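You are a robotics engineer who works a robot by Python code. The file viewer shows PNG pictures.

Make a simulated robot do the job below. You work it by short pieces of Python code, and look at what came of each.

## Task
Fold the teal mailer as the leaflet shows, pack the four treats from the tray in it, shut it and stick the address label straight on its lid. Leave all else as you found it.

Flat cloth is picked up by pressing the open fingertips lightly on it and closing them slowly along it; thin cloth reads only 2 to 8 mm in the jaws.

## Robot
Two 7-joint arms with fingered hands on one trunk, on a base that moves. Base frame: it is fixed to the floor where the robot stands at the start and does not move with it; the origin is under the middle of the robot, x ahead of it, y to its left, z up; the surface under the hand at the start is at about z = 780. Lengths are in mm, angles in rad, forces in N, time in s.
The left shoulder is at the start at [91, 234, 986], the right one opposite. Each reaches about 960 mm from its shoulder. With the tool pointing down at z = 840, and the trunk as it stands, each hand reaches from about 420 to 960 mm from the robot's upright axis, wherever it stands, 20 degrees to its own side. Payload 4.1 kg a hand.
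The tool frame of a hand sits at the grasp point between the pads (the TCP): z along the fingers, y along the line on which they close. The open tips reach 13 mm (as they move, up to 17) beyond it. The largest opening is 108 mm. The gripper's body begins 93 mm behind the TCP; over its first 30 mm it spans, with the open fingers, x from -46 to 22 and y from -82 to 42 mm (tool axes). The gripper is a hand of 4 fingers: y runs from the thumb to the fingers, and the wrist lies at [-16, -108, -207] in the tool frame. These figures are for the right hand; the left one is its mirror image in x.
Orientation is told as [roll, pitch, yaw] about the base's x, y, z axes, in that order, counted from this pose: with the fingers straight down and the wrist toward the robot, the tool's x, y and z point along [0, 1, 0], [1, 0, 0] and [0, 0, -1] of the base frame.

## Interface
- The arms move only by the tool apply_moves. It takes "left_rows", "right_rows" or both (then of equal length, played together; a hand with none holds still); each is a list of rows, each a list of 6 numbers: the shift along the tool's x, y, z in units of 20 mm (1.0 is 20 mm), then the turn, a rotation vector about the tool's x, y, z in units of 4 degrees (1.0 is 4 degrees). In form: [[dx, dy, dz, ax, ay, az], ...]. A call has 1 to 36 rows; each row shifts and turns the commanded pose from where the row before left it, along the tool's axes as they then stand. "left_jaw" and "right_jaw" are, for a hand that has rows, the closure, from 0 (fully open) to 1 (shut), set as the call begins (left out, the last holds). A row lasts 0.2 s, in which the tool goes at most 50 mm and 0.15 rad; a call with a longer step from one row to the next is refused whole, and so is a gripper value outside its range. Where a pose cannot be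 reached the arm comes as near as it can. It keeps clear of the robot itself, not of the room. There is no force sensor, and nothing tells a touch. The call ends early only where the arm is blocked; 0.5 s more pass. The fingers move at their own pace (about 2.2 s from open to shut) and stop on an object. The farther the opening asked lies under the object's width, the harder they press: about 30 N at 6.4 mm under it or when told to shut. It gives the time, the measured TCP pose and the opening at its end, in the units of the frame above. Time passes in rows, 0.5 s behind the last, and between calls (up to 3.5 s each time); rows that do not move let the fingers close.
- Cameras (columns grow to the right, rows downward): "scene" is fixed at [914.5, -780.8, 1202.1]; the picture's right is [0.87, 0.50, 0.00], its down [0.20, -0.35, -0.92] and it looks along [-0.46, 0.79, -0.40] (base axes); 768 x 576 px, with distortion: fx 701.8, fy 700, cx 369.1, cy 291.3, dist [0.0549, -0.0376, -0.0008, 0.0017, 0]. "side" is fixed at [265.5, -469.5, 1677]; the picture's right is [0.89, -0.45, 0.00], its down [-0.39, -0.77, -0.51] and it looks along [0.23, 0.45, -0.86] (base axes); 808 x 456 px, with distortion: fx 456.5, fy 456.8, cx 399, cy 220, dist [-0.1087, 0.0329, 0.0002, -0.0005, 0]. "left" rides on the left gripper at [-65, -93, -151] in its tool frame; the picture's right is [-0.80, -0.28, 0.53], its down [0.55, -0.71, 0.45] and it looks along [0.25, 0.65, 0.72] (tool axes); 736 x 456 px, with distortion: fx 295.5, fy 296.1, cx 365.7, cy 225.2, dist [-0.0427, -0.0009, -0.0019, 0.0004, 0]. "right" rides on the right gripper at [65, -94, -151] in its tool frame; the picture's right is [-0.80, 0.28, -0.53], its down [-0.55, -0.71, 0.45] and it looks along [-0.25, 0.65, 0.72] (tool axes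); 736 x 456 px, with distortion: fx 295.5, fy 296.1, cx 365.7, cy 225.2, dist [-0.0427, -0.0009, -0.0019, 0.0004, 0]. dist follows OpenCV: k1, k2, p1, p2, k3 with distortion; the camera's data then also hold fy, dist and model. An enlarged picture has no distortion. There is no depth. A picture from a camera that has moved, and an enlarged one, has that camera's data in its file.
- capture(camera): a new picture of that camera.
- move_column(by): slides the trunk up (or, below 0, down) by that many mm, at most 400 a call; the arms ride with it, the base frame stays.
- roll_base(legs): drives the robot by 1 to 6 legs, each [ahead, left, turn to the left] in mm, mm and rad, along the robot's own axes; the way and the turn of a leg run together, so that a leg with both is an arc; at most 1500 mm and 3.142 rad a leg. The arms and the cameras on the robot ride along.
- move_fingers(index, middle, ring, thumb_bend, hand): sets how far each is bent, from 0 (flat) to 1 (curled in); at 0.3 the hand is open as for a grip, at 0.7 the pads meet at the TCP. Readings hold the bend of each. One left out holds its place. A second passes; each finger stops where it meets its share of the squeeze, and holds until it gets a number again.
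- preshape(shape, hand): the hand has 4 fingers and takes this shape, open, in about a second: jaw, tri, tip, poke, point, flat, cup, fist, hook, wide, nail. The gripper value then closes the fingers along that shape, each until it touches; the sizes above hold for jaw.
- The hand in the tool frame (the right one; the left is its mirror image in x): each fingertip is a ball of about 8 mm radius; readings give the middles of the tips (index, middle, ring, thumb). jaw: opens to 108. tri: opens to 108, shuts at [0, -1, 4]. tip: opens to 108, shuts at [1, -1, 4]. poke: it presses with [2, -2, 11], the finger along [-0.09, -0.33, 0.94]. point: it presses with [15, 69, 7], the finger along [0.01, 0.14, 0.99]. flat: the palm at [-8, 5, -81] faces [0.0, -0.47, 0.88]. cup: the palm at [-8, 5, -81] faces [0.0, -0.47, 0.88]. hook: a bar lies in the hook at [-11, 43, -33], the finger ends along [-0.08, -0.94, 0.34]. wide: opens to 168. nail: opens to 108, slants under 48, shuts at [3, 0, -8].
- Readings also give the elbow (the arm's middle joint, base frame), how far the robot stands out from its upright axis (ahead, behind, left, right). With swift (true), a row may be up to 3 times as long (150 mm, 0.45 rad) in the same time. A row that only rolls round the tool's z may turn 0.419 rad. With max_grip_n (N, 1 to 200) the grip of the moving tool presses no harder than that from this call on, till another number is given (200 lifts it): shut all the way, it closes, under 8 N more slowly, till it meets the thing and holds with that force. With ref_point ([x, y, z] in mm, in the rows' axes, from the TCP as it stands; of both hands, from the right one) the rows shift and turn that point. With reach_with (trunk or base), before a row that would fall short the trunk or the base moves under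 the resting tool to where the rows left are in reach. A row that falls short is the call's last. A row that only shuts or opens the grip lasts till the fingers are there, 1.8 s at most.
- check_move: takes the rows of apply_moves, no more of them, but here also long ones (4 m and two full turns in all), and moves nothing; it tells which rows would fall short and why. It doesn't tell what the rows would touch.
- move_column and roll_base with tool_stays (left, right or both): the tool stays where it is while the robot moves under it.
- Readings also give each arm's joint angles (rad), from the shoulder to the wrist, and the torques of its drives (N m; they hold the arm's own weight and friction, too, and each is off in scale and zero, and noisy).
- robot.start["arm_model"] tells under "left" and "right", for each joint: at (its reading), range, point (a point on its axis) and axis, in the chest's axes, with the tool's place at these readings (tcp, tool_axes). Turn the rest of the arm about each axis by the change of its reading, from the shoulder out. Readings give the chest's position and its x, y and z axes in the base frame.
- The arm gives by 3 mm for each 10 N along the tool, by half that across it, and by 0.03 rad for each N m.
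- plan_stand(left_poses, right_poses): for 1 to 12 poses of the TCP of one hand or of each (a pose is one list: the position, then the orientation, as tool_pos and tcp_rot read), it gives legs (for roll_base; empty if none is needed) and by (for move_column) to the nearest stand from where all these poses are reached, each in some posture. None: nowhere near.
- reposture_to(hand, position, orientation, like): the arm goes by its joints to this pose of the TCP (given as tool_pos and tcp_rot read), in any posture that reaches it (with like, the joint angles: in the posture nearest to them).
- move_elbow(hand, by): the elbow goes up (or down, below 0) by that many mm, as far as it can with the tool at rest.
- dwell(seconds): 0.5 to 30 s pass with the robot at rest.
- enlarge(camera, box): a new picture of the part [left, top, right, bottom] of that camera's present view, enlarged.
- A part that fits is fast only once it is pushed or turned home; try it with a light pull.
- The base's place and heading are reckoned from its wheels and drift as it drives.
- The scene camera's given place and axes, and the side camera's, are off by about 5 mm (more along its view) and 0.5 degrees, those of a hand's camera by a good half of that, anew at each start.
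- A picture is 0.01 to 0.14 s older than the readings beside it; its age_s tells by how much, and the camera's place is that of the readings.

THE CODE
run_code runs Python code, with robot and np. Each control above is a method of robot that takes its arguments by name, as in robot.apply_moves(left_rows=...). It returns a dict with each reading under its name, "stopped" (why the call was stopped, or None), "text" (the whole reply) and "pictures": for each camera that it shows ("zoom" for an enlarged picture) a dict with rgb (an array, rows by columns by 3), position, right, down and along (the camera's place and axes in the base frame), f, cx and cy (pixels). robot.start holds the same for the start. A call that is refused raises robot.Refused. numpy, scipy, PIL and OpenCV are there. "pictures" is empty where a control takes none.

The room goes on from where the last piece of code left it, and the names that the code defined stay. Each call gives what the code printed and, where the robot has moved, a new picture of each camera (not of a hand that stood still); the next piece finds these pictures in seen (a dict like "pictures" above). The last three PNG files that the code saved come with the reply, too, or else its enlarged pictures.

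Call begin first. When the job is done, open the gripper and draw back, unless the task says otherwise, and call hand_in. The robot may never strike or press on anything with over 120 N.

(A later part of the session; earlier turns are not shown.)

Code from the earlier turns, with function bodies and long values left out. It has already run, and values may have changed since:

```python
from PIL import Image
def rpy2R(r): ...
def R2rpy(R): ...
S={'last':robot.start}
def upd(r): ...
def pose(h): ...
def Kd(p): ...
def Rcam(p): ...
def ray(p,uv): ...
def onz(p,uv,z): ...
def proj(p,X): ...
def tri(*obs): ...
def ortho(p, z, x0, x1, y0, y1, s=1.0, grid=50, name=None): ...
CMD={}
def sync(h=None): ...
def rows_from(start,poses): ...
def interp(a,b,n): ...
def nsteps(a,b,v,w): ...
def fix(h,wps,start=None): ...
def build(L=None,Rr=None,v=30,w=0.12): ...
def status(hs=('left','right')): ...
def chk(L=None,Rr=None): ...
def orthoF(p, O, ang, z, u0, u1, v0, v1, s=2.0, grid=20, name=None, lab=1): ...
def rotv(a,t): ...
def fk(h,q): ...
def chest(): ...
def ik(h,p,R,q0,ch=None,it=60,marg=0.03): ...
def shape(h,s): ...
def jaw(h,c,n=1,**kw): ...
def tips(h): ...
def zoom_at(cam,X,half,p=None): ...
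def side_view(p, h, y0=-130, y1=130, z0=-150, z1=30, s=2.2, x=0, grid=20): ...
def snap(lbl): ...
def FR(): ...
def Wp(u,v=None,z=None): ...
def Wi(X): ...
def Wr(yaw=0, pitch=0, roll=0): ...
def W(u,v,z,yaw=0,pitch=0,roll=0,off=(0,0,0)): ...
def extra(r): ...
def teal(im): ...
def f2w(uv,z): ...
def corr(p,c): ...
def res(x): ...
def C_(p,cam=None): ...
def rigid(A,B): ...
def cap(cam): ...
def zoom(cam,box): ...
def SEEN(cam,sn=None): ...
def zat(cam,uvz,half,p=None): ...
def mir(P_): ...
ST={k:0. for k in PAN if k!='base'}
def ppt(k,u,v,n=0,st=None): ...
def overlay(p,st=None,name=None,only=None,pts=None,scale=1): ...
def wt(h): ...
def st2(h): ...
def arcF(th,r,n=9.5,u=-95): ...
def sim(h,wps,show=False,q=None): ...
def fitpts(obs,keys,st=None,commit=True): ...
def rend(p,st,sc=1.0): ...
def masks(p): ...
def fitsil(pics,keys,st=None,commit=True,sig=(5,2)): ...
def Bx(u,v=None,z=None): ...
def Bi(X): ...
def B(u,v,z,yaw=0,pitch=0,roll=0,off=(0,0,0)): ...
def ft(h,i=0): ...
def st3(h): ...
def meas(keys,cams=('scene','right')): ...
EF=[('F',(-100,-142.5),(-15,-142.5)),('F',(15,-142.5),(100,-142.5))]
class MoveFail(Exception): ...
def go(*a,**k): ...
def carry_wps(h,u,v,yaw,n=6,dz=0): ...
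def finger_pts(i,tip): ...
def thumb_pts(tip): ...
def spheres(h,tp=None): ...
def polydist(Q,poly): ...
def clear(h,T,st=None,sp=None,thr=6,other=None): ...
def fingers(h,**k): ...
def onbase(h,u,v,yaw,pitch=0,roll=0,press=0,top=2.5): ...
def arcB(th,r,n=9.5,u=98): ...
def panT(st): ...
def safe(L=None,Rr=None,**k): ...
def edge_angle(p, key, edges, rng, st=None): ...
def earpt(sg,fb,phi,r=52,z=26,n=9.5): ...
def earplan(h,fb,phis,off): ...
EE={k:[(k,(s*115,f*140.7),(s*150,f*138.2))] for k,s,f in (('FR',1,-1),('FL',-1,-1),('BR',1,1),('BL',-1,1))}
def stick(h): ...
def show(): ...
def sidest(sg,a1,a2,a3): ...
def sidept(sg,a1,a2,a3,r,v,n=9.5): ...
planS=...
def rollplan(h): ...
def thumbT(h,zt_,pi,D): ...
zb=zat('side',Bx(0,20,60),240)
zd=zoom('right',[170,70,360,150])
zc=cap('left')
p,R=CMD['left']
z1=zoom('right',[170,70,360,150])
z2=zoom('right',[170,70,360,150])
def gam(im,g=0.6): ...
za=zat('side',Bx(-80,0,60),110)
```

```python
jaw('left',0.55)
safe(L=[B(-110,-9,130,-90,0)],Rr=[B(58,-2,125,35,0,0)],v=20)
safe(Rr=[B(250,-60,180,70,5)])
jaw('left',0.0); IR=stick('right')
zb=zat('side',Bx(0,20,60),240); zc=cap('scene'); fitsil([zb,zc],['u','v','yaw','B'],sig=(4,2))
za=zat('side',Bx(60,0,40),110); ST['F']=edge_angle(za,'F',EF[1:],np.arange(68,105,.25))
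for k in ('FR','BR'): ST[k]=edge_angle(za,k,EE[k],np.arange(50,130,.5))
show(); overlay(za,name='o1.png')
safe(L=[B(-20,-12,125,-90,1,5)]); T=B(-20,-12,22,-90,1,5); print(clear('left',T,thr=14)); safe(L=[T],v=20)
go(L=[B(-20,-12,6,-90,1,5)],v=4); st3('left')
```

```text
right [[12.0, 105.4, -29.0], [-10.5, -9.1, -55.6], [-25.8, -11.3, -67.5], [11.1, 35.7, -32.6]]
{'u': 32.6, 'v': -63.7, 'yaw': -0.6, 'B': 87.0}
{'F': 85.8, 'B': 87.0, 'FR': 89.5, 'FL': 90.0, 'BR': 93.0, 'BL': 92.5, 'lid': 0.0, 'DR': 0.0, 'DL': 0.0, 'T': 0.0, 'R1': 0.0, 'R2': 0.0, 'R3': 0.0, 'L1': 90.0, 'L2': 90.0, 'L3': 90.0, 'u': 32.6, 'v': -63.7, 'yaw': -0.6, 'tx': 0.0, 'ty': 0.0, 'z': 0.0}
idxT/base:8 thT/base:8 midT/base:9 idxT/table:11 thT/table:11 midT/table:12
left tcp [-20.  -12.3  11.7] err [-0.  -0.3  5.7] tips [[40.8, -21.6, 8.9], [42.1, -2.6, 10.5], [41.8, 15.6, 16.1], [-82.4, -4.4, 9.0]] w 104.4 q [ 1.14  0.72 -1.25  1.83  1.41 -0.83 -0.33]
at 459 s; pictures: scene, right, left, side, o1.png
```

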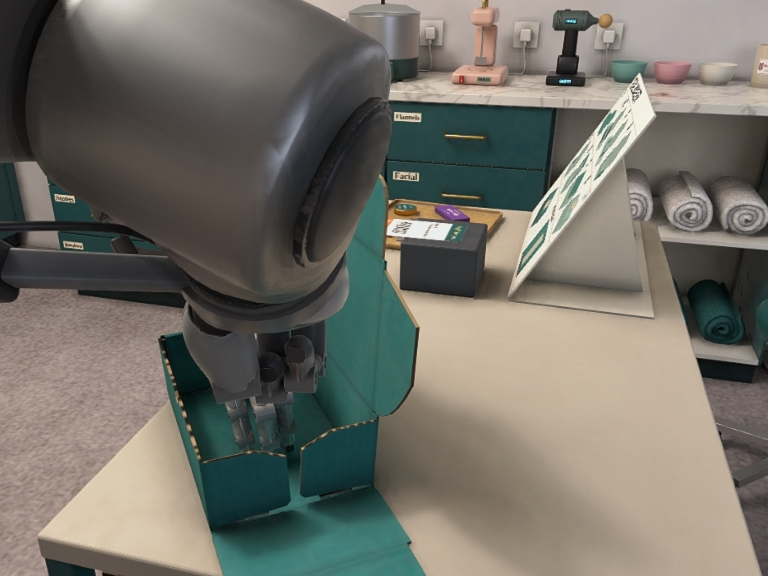

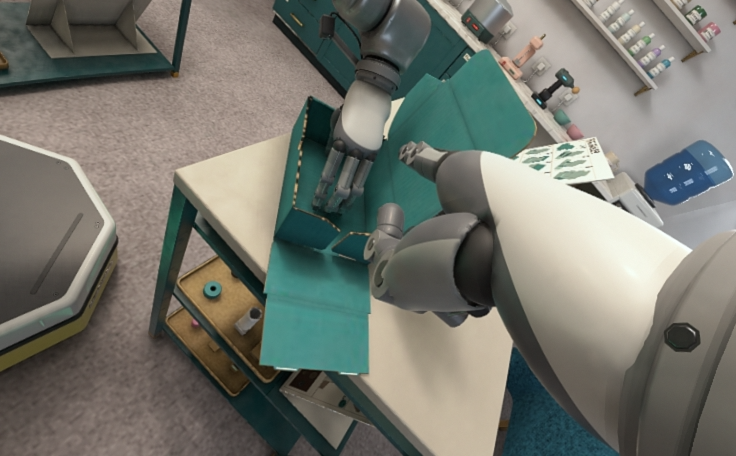

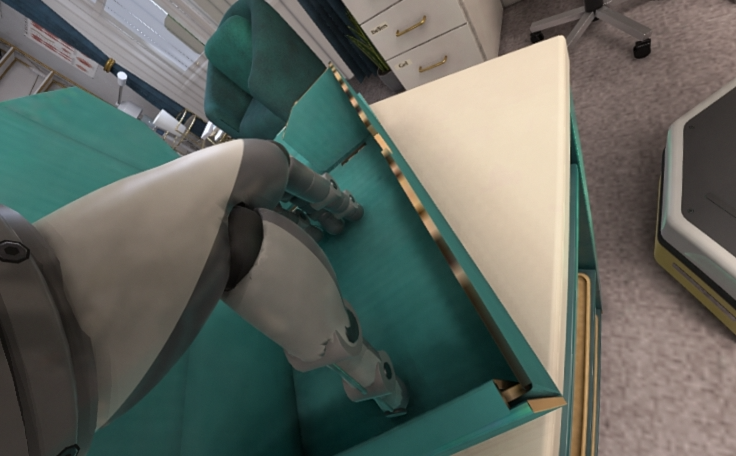

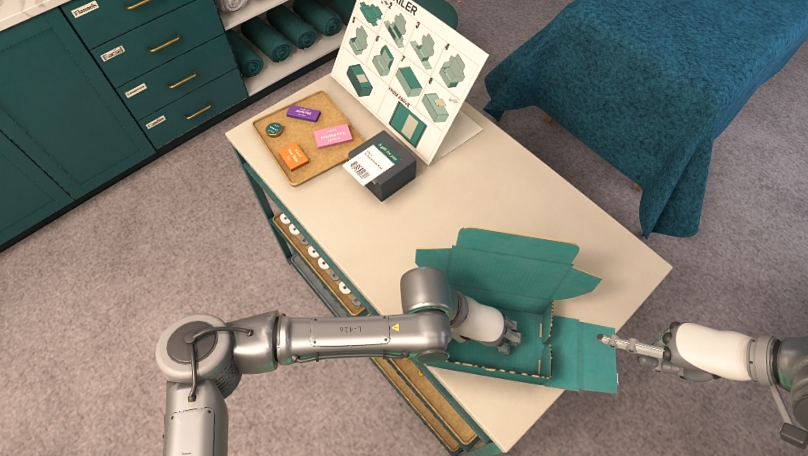

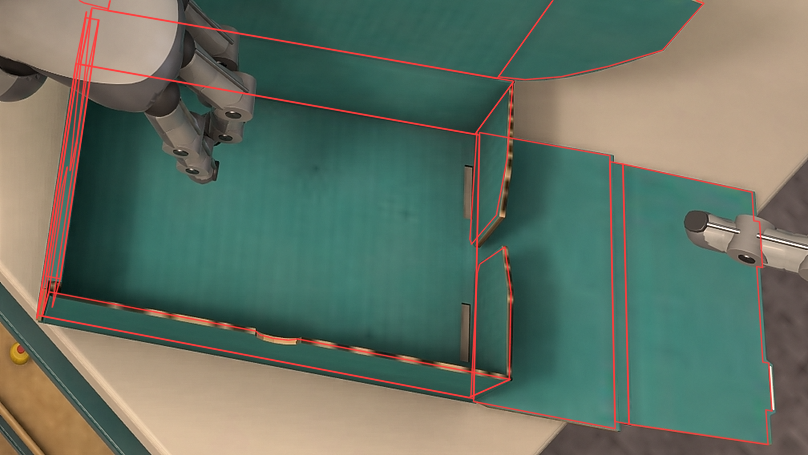

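```python
IR=ft('right'); print(IR)
pre=[B(310,-60,70,75,20,off=IR),B(290,-40,-18,80,43,off=IR),B(236,-38,-18,80,43,off=IR)]
wp=[B(*sidept(1,a1,a2,a3,r_,v_),80 if a1<40 else 88,min(pi,43),off=IR) for a1,a2,a3,r_,v_,pi in planS]
spL=(CMD['left'],spheres('left'))
print([clear('right',T) for T in pre], clear('right',wp[-1],sidest(1,90,25,25),other=spL), clear('left',CMD['left'],sidest(1,90,27,27),thr=15))
print(chk(Rr=pre+wp)['text'].split('\n')[0],sim('right',pre+wp))
safe(Rr=pre[:2]); safe(Rr=pre[2:],v=15)
safe(Rr=wp,v=8,w=0.06); st3('right'); st3('left')
ST.update(R1=90,R2=22,R3=20)
za=zat('side',Bx(60,0,60),140)
back=[B(*sidept(1,a1,a2,a3,r_,v_),88,pi,off=IR) for a1,a2,a3,r_,v_,pi in [(88,17,17,50,0,10),(70,12,12,50,0,15),(50,8,8,50,0,15)]]+[B(260,-10,130,85,10,off=IR)]
safe(Rr=back,v=10,w=0.06)
overlay(za,name='o1.png');
```

```text
[ 12.  105.4 -29. ]
['', '', ''] idxT/R3:0 idxT/base:-8 thT/base:-7 midT/base:-7 idxT/table:-5 thT/table:-4 midT/table:-4 ringT/base:-1 idxD/base:-1 thD/base:0
every row is in reach (0.1, 0.21, [1.38, 1.16, -1.46, 1.7, 2.28, -0.85, -1.04], [[505.0, -324.0, 391.0], [453.0, -230.0, 368.0], [340.0, -47.0, 277.0], [303.0, -45.0, 236.0]])
right tcp [179.1   7.2  82. ] err [-1.6 -1.2  1.8] tips [[73.6, -2.4, 124.9], [193.5, 16.9, 136.6], [197.2, 32.0, 148.4], [146.1, -3.1, 117.6]] w 58.3 q [ 1.01  1.09 -0.91  1.76  1.95 -1.09 -0.83]
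left tcp [-20.1 -11.9  12.2] err [-0.1  0.1  6.2] tips [[42.5, -20.6, 8.5], [42.8, -1.7, 10.7], [41.9, 15.8, 16.6], [-80.1, -4.0, 9.3]] w 101.5 q [ 1.15  0.72 -1.25  1.84  1.42 -0.84 -0.33]
at 477 s; pictures: scene, right, left, side, o1.png
```

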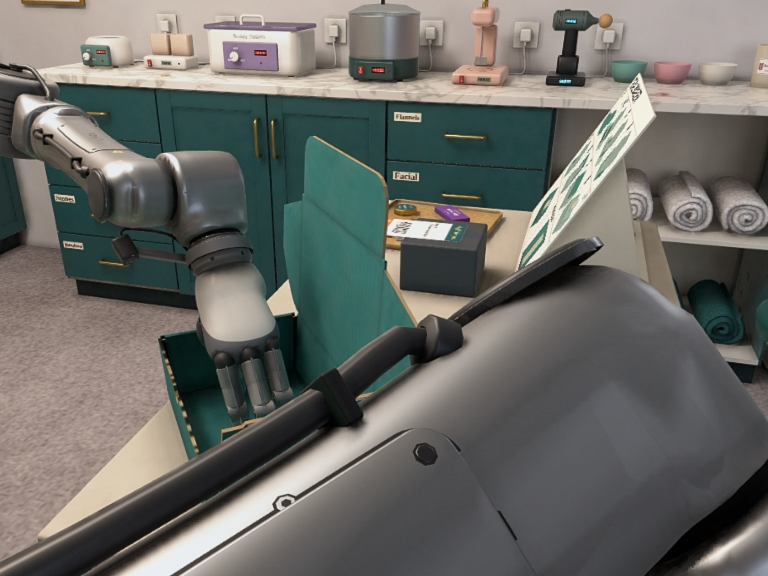

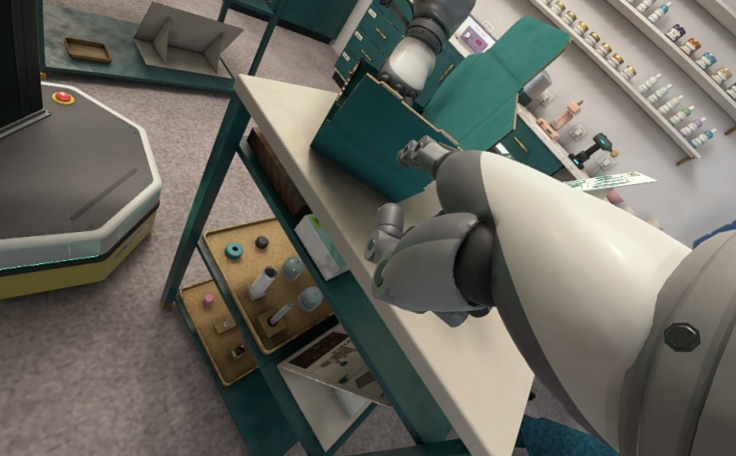

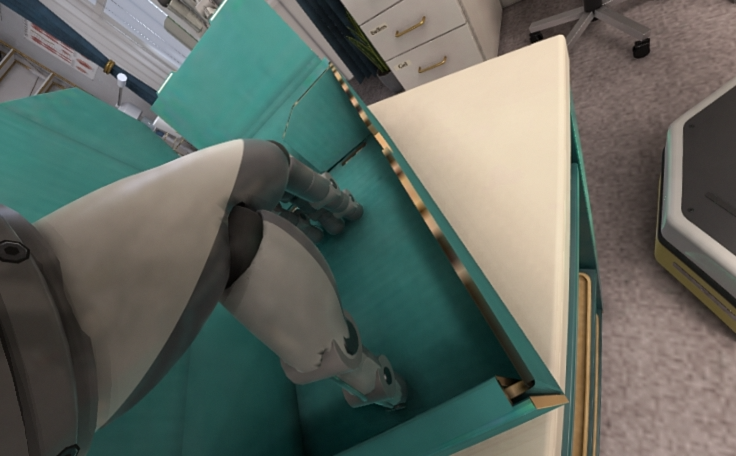

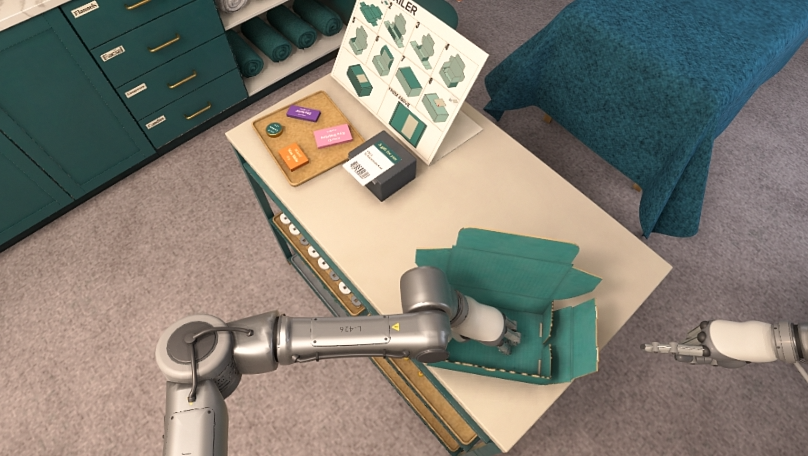

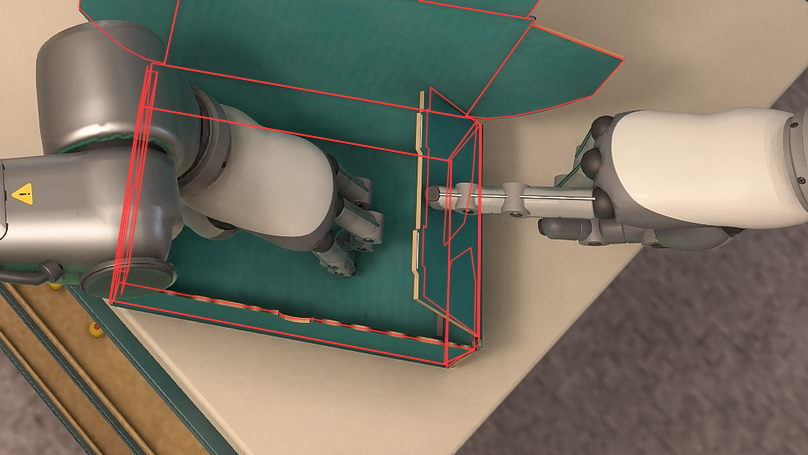

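```python
ST.update(R1=58,R2=11,R3=9)
safe(L=[B(-20,-12,120,-90,1,5)],v=20)
jaw('left',0.85)
safe(L=[B(-54,-2,120,-35,0,0)])
T=B(-54,-2,22,-35,0,0); print(clear('left',T,thr=14)); safe(L=[T],v=20)
shape('right','jaw'); jaw('right',0.5); upd(robot.dwell(seconds=0.8))
za=zat('side',Bx(0,20,60),200); zb=cap('right')
fitsil([za],['u','v','yaw','B'],sig=(4,2)); fitsil([za,zb],['R1','R2'],sig=(6,3,2))
go(L=[B(-54,-2,6.5,-35,0,0)],v=4); st3('left')
print(S['last']['right_fingertips'])
overlay(za,name='o1.png')
PL=rollplan('right'); spL=(CMD['left'],spheres('left'))
for T,s in PL: print(np.round(Bi(Wi(T[0]+T[1]@ft('right',1)))),np.round(Bi(Wi(T[0]+T[1]@ft('right',3)))),clear('right',T,s,other=spL,thr=3))
wp=[T for T,s in PL]; print(sim('right',wp),chk(Rr=wp)['text'].split('\n')[0])
```

```text
midT/base:5 idxT/base:7 thT/base:8 midT/table:8 idxT/table:10 midD/base:10 thT/table:10 ringT/base:11 idxD/base:12
{'u': 33.4, 'v': -63.5, 'yaw': -0.2, 'B': 87.1}
{'R1': 56.8, 'R2': 12.8}
left tcp [-56.1  -2.2  15. ] err [-2.1 -0.2  8.5] tips [[-40.3, 5.5, 11.0], [-55.2, 17.3, 10.2], [-69.4, 26.7, 15.1], [-66.8, -16.6, 11.4]] w 17.3 q [ 1.03  0.74 -1.27  2.    0.66 -1.1   0.96]
[[8.2, 33.6, 4.1], [-10.3, 34.9, 4.4], [-27.8, 34.5, -0.7], [-2.2, -35.4, 2.8]]
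[193.  -0. 101.] [241.  -8.  50.] 
[174.  -0. 105.] [222.  -8.  54.] midM/R3:-3 midD/R3:-3 ringM/R3:0 ringD/R3:0 midT/R3:2
[146.  -0. 118.] [195.  -8.  67.] midM/R3:-0 midD/R3:-0 midT/R3:0 idxT/R3:1
[109.  -0. 125.] [162.  -8.  79.] midT/R3:0 idxT/R3:1 midD/R3:3
[ 85.  -0. 121.] [143.  -8.  81.] midT/R3:-0 idxT/R3:0
[ 70.  -0. 109.] [132.  -8.  75.] midT/R3:0 idxT/R3:0
[63. -0. 95.] [127.  -8.  65.] idxT/R3:0 midT/R3:0
[59.  0. 84.] [124.  -8.  57.] idxT/R3:-1 midT/R3:-1 thT/R1:1 thT/FR:3
[55.  0. 70.] [124.  -8.  52.] idxT/R3:-1 midT/R3:-1 thT/R1:1 thT/FR:3
[54. -0. 55.] [124.  -8.  46.] idxT/R3:-1 midT/R3:-1 thT/R1:1 thT/FR:3
[53. -0. 44.] [124.  -8.  42.] thT/R1:1 idxT/R3:1 midT/R3:2 thD/R1:2 thT/FR:3
(0.0, 0.37, [1.22, 0.99, -1.27, 1.81, 1.91, -0.85, -0.71], [[475.0, -298.0, 323.0], [401.0, -219.0, 306.0], [241.0, -59.0, 248.0], [205.0, -58.0, 206.0]]) every row is in reach
at 492 s; pictures: scene, left, side, o1.png
```

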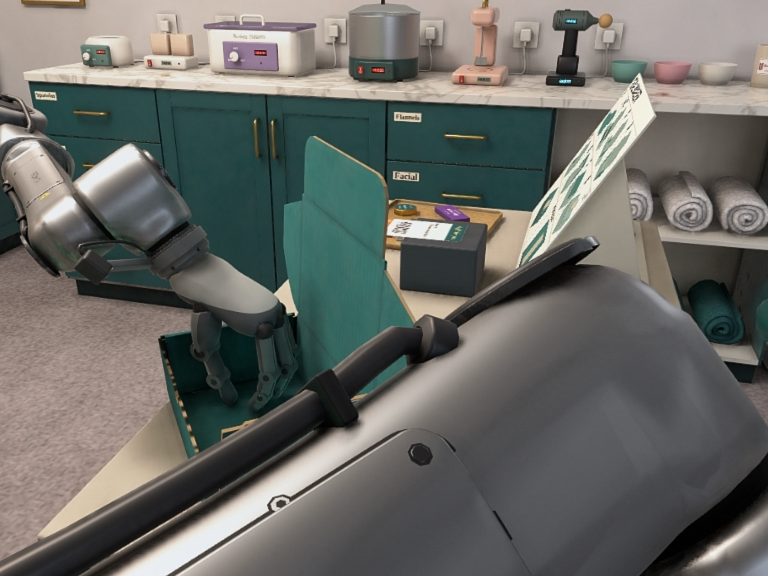

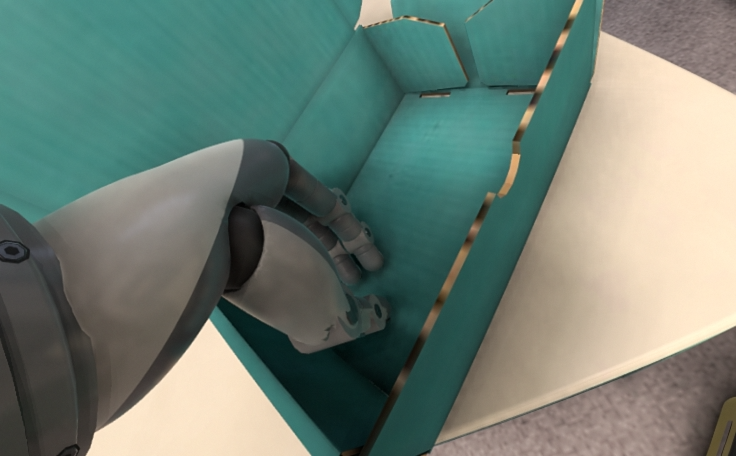

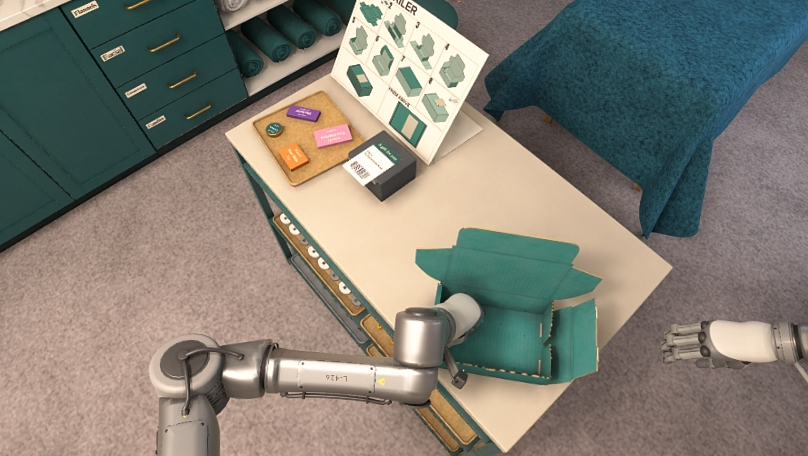

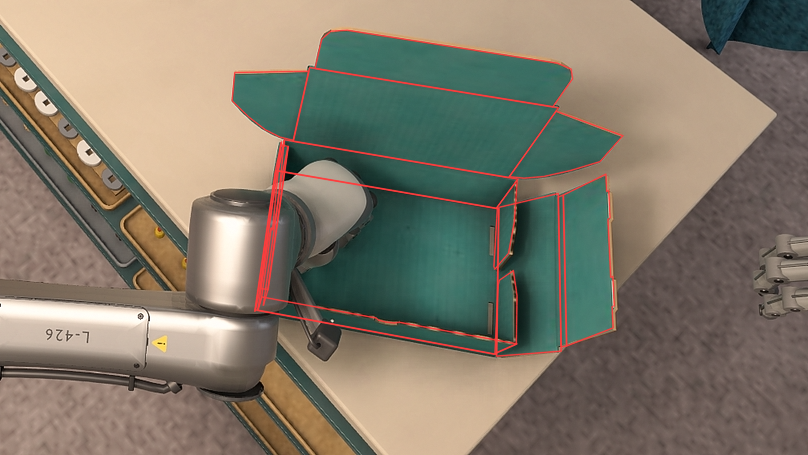

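```python
go(L=[B(-54,-2,8,-35,0,0)],v=4)
safe(Rr=wp[:1]); safe(Rr=wp[1:9],v=7,w=0.06); st3('right')
z1=zoom('left',[330,0,630,170])
safe(Rr=[thumbT('right',46,9,70),thumbT('right',42,3,70)],v=6,w=0.05); st3('right')
ST.update(R1=90,R2=68,R3=63)
z2=zoom('left',[330,0,630,170])
Image.fromarray(np.vstack([gam(z1['rgb']),gam(z2['rgb'])])).save('o1.png')
```

```text
right tcp [ 89.1 -13.1  69.2] err [-1.2 -2.7  4.8] tips [[57.6, -22.4, 74.0], [56.1, -2.6, 74.5], [60.0, 14.1, 77.9], [125.4, -9.2, 56.8]] w 54.3 q [ 0.96  0.98 -0.9   1.82  1.96 -0.95 -0.83]
right tcp [ 87.8 -11.3  50.2] err [-0.9 -1.8  3.8] tips [[58.2, -19.5, 47.4], [55.9, -1.3, 49.0], [57.6, 15.9, 52.2], [124.9, -6.8, 45.3]] w 52.7 q [ 1.07  0.96 -1.06  1.84  1.76 -0.99 -0.64]
at 503 s; pictures: scene, right, side, o1.png
```

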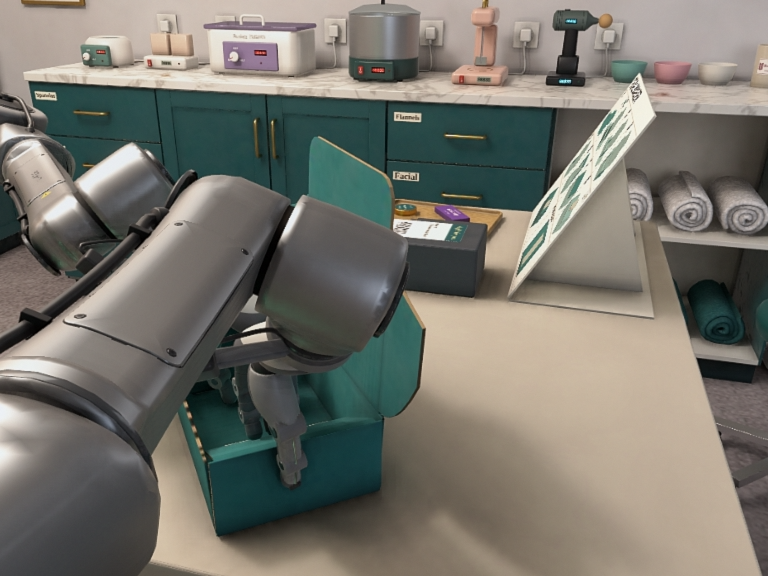

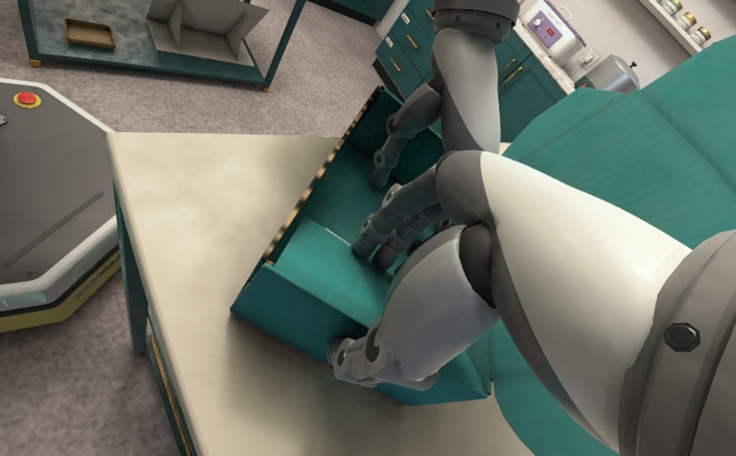

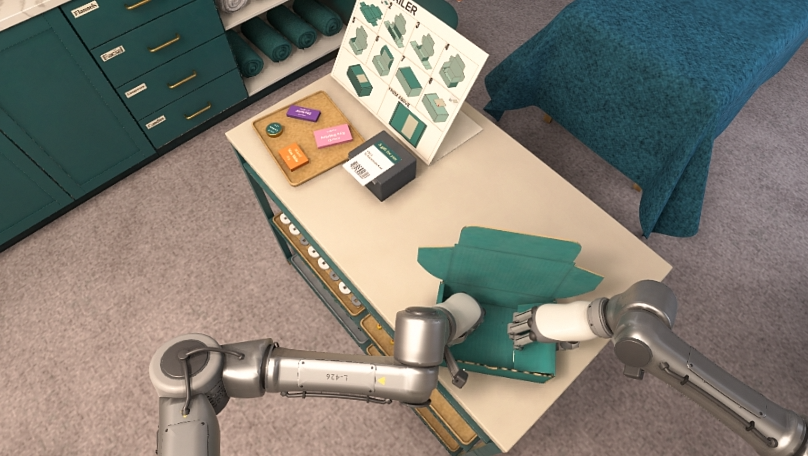

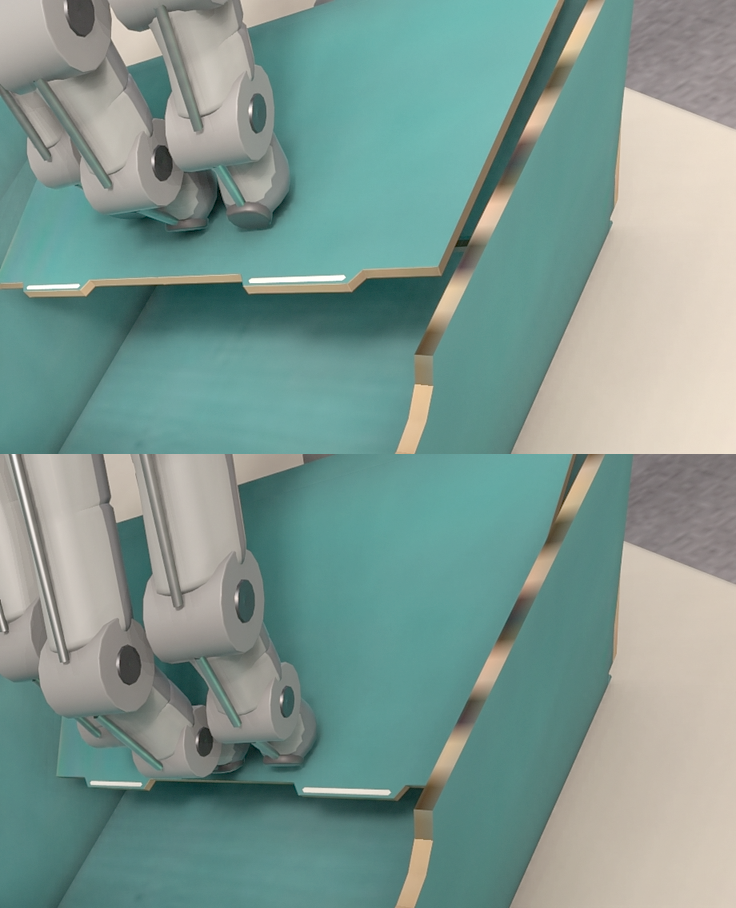

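```python
go(L=[B(-55,-2,16.5,-35,0,0)],v=4)
go(Rr=[thumbT('right',36,2,57)],rj=0.62,v=5); st3('right')
go(Rr=[thumbT('right',30,1,44)],rj=0.74,v=5); st3('right')
go(Rr=[thumbT('right',26,0,30)],rj=1.0,v=4,max_grip_n=200); st3('right')
for i in range(4):
    upd(robot.dwell(seconds=1)); print(S['last']['right_grip_width'])
st3('right')
z1=zoom('left',[380,50,570,130]); Image.fromarray(gam(z1['rgb'])).save('o1.png')
```

```text
right tcp [ 91.3 -10.9  40.7] err [-3.8 -1.4  1.1] tips [[65.1, -19.0, 38.0], [65.1, -2.6, 38.0], [66.9, 16.3, 41.2], [115.0, -9.2, 37.9]] w 39.9 q [ 1.06  0.96 -1.07  1.84  1.75 -1.   -0.64]
right tcp [ 97.8 -11.7  36.3] err [-3.7 -2.2  3.3] tips [[79.0, -19.9, 32.7], [78.7, -1.5, 34.1], [79.8, 15.3, 36.7], [113.1, -10.9, 34.2]] w 27.4 q [ 1.06  0.96 -1.07  1.84  1.74 -1.   -0.64]
right tcp [101.9 -12.1  35.6] err [-6.6 -2.6  7. ] tips [[84.9, -19.8, 33.4], [85.2, -2.4, 33.0], [85.4, 14.4, 35.4], [117.1, -11.4, 33.9]] w 22.7 q [ 1.06  0.96 -1.07  1.84  1.74 -1.01 -0.65]
20.8
21.4
22.1
21.1
right tcp [104.  -11.2  34.6] err [-4.5 -1.7  6. ] tips [[88.8, -19.8, 31.3], [88.3, -1.2, 32.3], [88.7, 15.4, 35.9], [118.1, -11.2, 33.5]] w 21.1 q [ 1.06  0.96 -1.07  1.84  1.74 -1.01 -0.65]
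at 511 s; pictures: scene, right, side, o1.png
```

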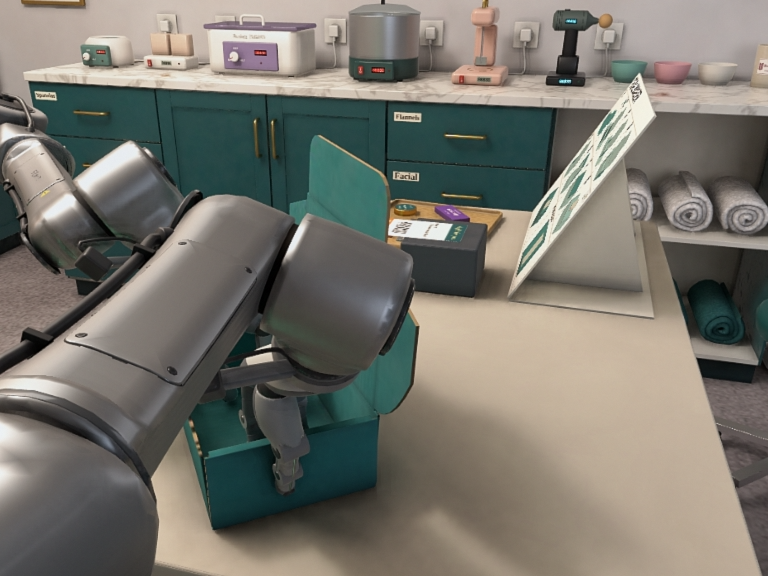

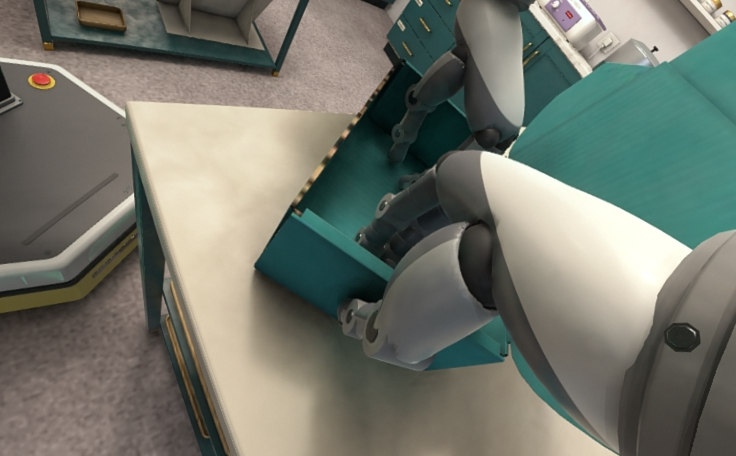

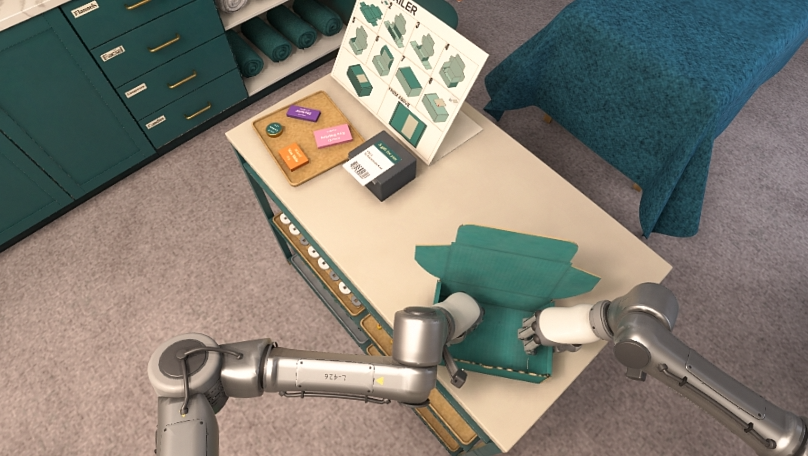

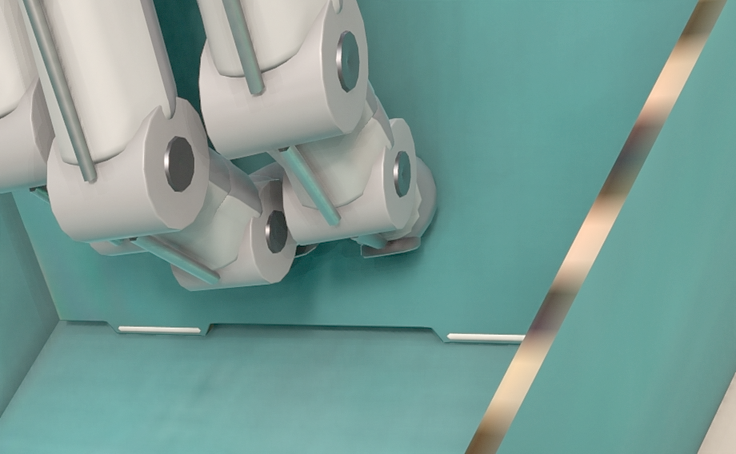

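```python
p,R=CMD['right']; go(Rr=[(p+Wp(-2,-1,6)-Wp(0,0,0),R)],v=2)
for i in range(3):
    upd(robot.dwell(seconds=1)); print(S['last']['right_grip_width'])
st3('right')
z1=zoom('left',[380,50,570,130]); Image.fromarray(gam(z1['rgb'])).save('o1.png')
```

```text
9.4
9.4
9.4
right tcp [103.3 -12.   35.3] err [-3.2 -1.5  0.7] tips [[90.9, -19.9, 31.3], [92.4, -3.3, 32.3], [91.9, 15.7, 36.7], [110.7, -13.9, 33.6]] w 9.4 q [ 1.06  0.97 -1.07  1.85  1.74 -1.01 -0.64]
at 516 s; pictures: scene, right, side, o1.png
```

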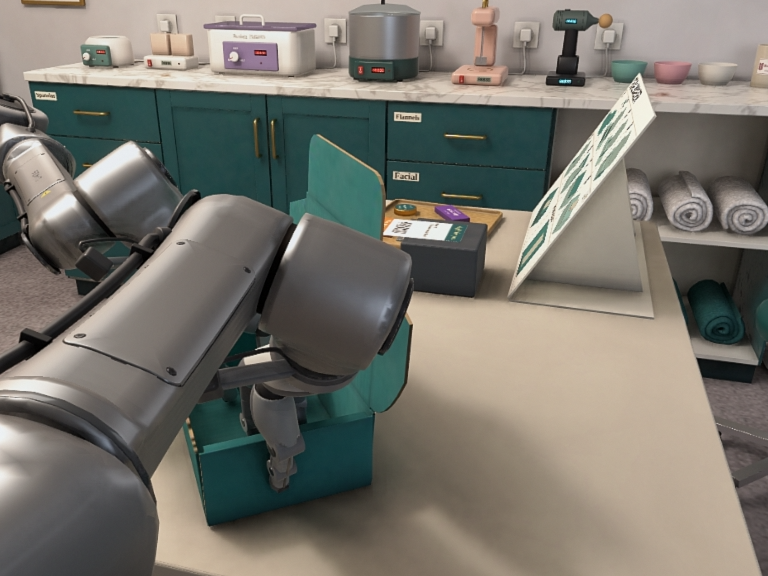

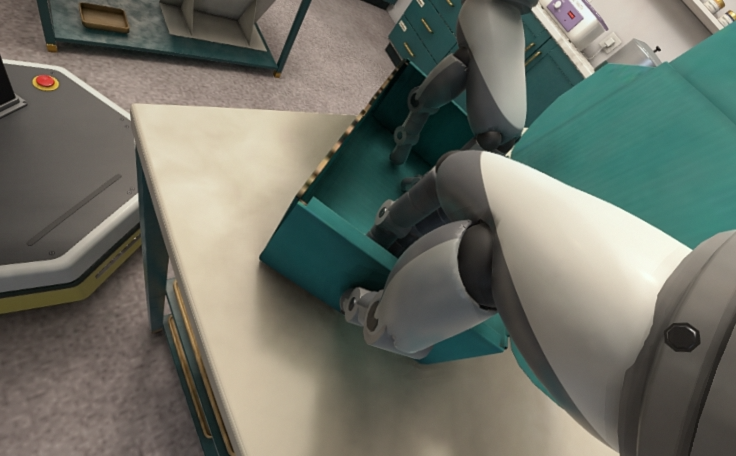

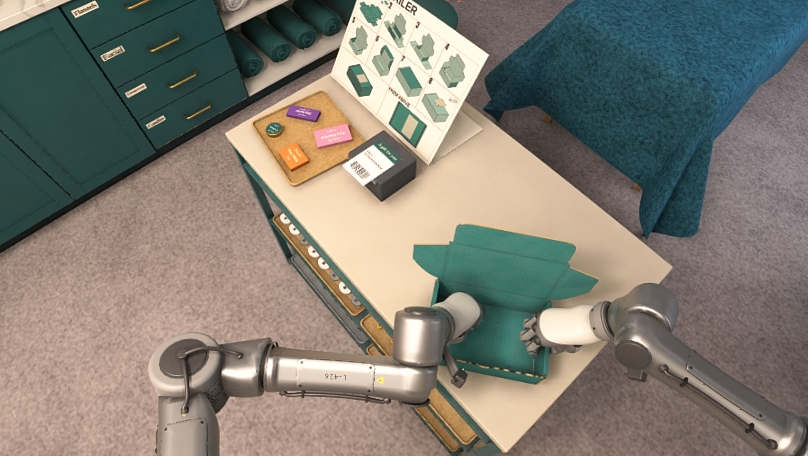

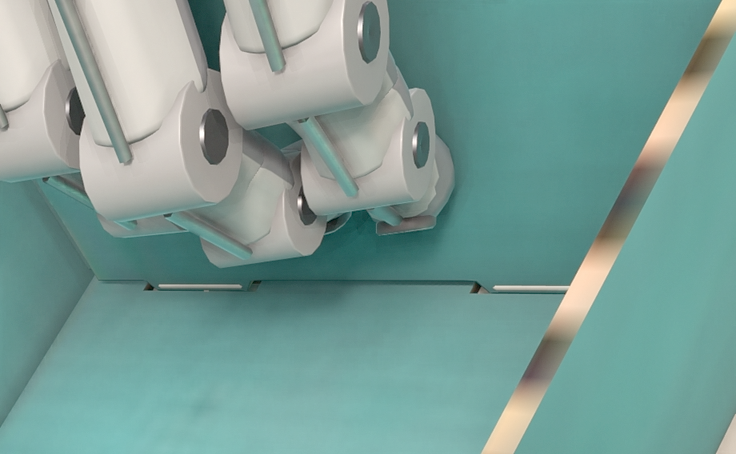

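```python
p,R=CMD['right']; go(Rr=[(p+[0,0,-3],R)],v=2); upd(robot.dwell(seconds=0.6))
go(Rr=[(p,R)],v=3); jaw('right',0.6,n=3); upd(robot.dwell(seconds=1.5)); st3('right')
safe(Rr=[B(103,-10,125,90,0)],v=15)
z1=zoom('left',[380,50,570,130]); Image.fromarray(gam(z1['rgb'])).save('o1.png')
safe(L=[B(-55,-2,125,-35,0,0)],Rr=[B(250,-60,180,70,5)],v=20)
safe(L=[B(-230,-40,200,-55,0,0)])
ST.update(R2=90,R3=90,FR=90,BR=90,BL=90,u=27)
za=zat('side',Bx(0,20,60),170); fitsil([za],['u','v','yaw','B'],sig=(5,3,2)); ST['F']=edge_angle(za,'F',EF,np.arange(68,105,.25)); show()
Image.fromarray(za['rgb']).save('o2.png')
```

```text
right tcp [104.2 -13.2  35.2] err [-2.3 -2.7  0.6] tips [[75.9, -22.3, 29.8], [72.9, -3.4, 30.2], [74.1, 13.1, 34.4], [133.5, -10.3, 31.6]] w 42.7 q [ 1.06  0.97 -1.07  1.85  1.73 -1.01 -0.64]
{'u': 25.1, 'v': -60.7, 'yaw': -2.0, 'B': 86.9}
{'F': 86.0, 'B': 86.9, 'FR': 90.0, 'FL': 90.0, 'BR': 90.0, 'BL': 90.0, 'lid': 0.0, 'DR': 0.0, 'DL': 0.0, 'T': 0.0, 'R1': 90.0, 'R2': 90.0, 'R3': 90.0, 'L1': 90.0, 'L2': 90.0, 'L3': 90.0, 'u': 25.1, 'v': -60.7, 'yaw': -2.0, 'tx': 0.0, 'ty': 0.0, 'z': 0.0}
at 528 s; pictures: scene, right, left, side, o1.png, o2.png
```

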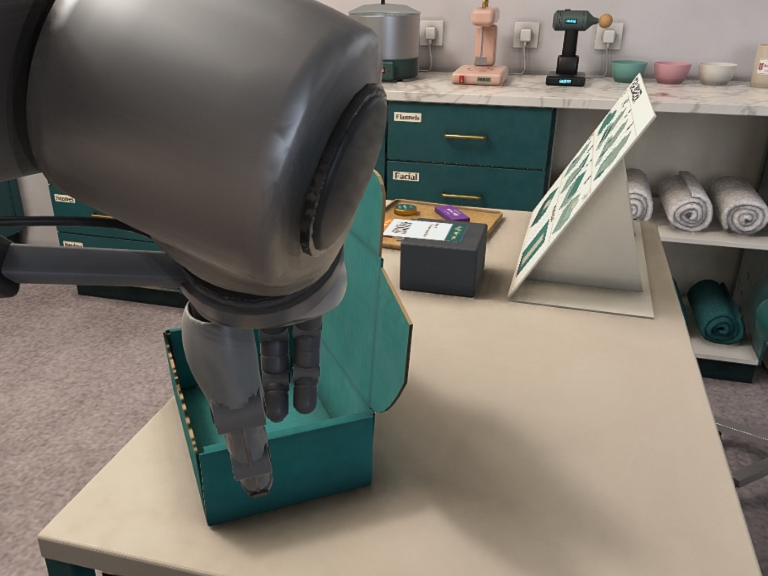

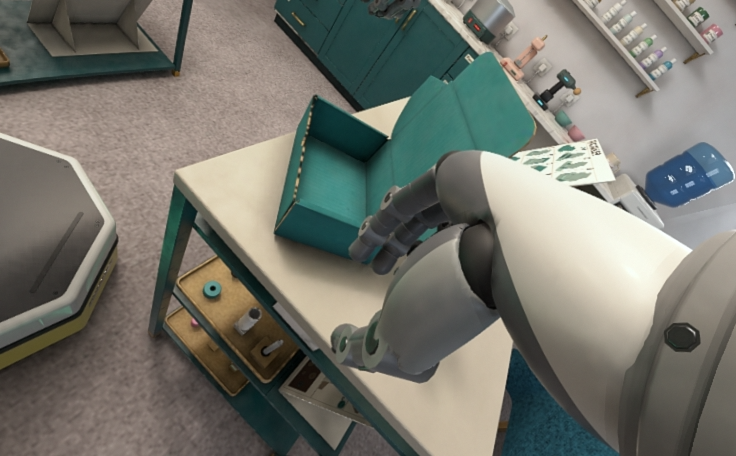

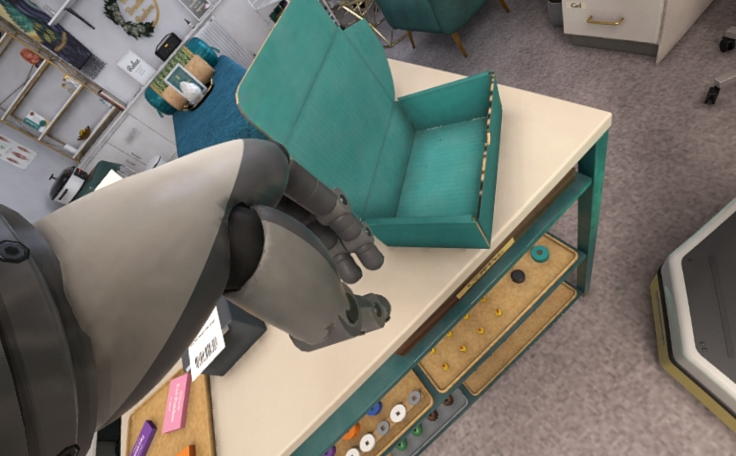

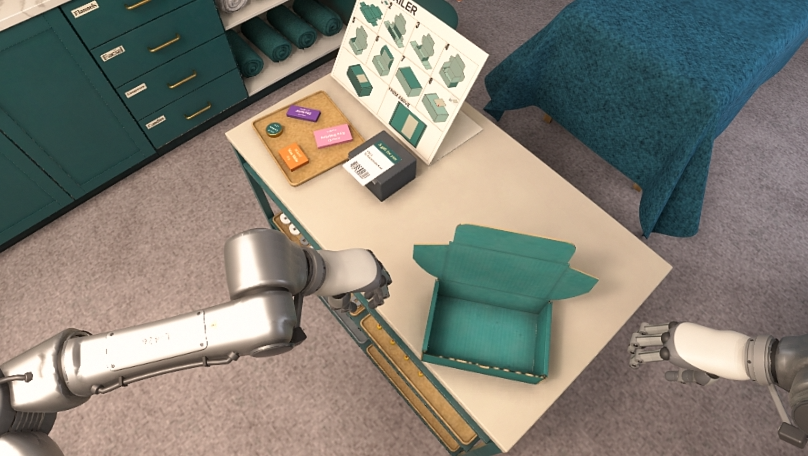

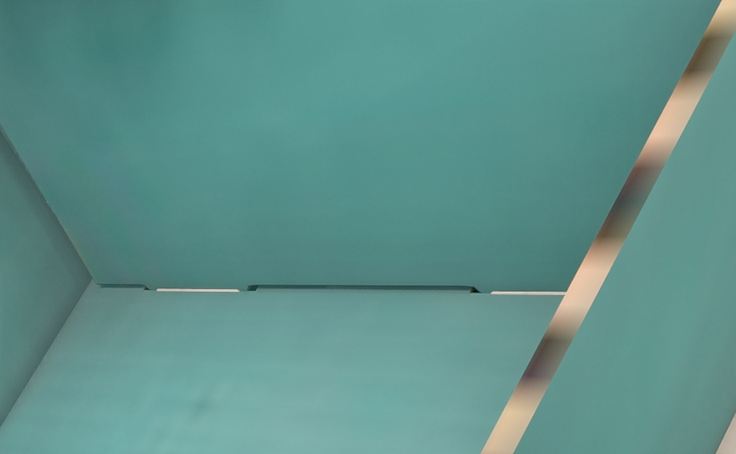

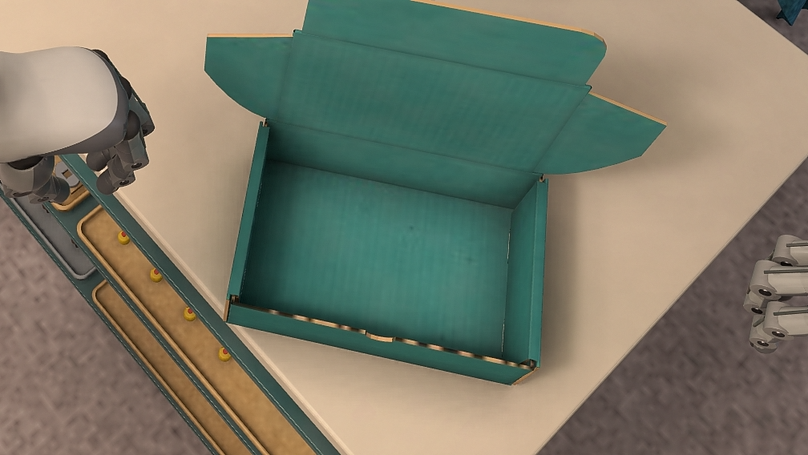

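```python
safe(Rr=[B(111,-7,125,90,0)]); safe(Rr=[B(111,-7,42,90,0)],v=15)
jaw('right',1.0,max_grip_n=12); jaw('right',1.0,n=3); st3('right')
za=zat('side',Bx(0,20,60),170); fitsil([za],['u','v','yaw'],sig=(5,3,2))
safe(L=[W(-330,-60,230,-50,0)])
wp=carry_wps('right',9,47,-39,dz=0.5); print(sim('right',wp))
safe(Rr=wp,v=8,w=0.03); ST.update(u=9,v=47,yaw=-39); st3('right')
jaw('right',0.6,n=3,max_grip_n=200)
safe(Rr=[B(111,-7,125,90,0)],v=15); safe(Rr=[W(330,-120,230,30,5)])
za=zat('side',Bx(0,20,60),170); zb=zat('scene',Bx(0,20,120),180); fitsil([za,zb],['u','v','yaw','B'],sig=(8,4,2))
overlay(za,name='o1.png'); overlay(zb,name='o2.png'); BOXA=dict(ST)
```

```text
right tcp [109.2  -8.3  43.2] err [-1.8 -1.2  1.2] tips [[101.7, -17.6, 38.9], [102.4, 1.1, 39.2], [102.3, 19.7, 42.5], [121.5, -8.9, 39.5]] w 2.4 q [ 1.03  0.95 -1.03  1.85  1.69 -1.03 -0.59]
{'u': 24.7, 'v': -59.3, 'yaw': -3.1}
(0.0, 0.62, [1.02, 0.86, -1.11, 1.89, 1.09, -0.94, 0.33], [[454.0, -297.0, 249.0], [369.0, -228.0, 239.0], [187.0, -82.0, 250.0], [161.0, -61.0, 206.0]])
right tcp [111.9 -10.8  42.1] err [-2.5 -3.7 -0.4] tips [[105.1, -18.9, 37.6], [104.9, -1.6, 38.1], [104.2, 15.9, 41.2], [125.9, -10.4, 38.6]] w 1.6 q [ 1.    0.85 -1.08  1.91  1.07 -0.98  0.32]
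{'u': 8.5, 'v': 42.9, 'yaw': -39.3, 'B': 86.8}
at 549 s; pictures: scene, right, left, side, o1.png, o2.png
```

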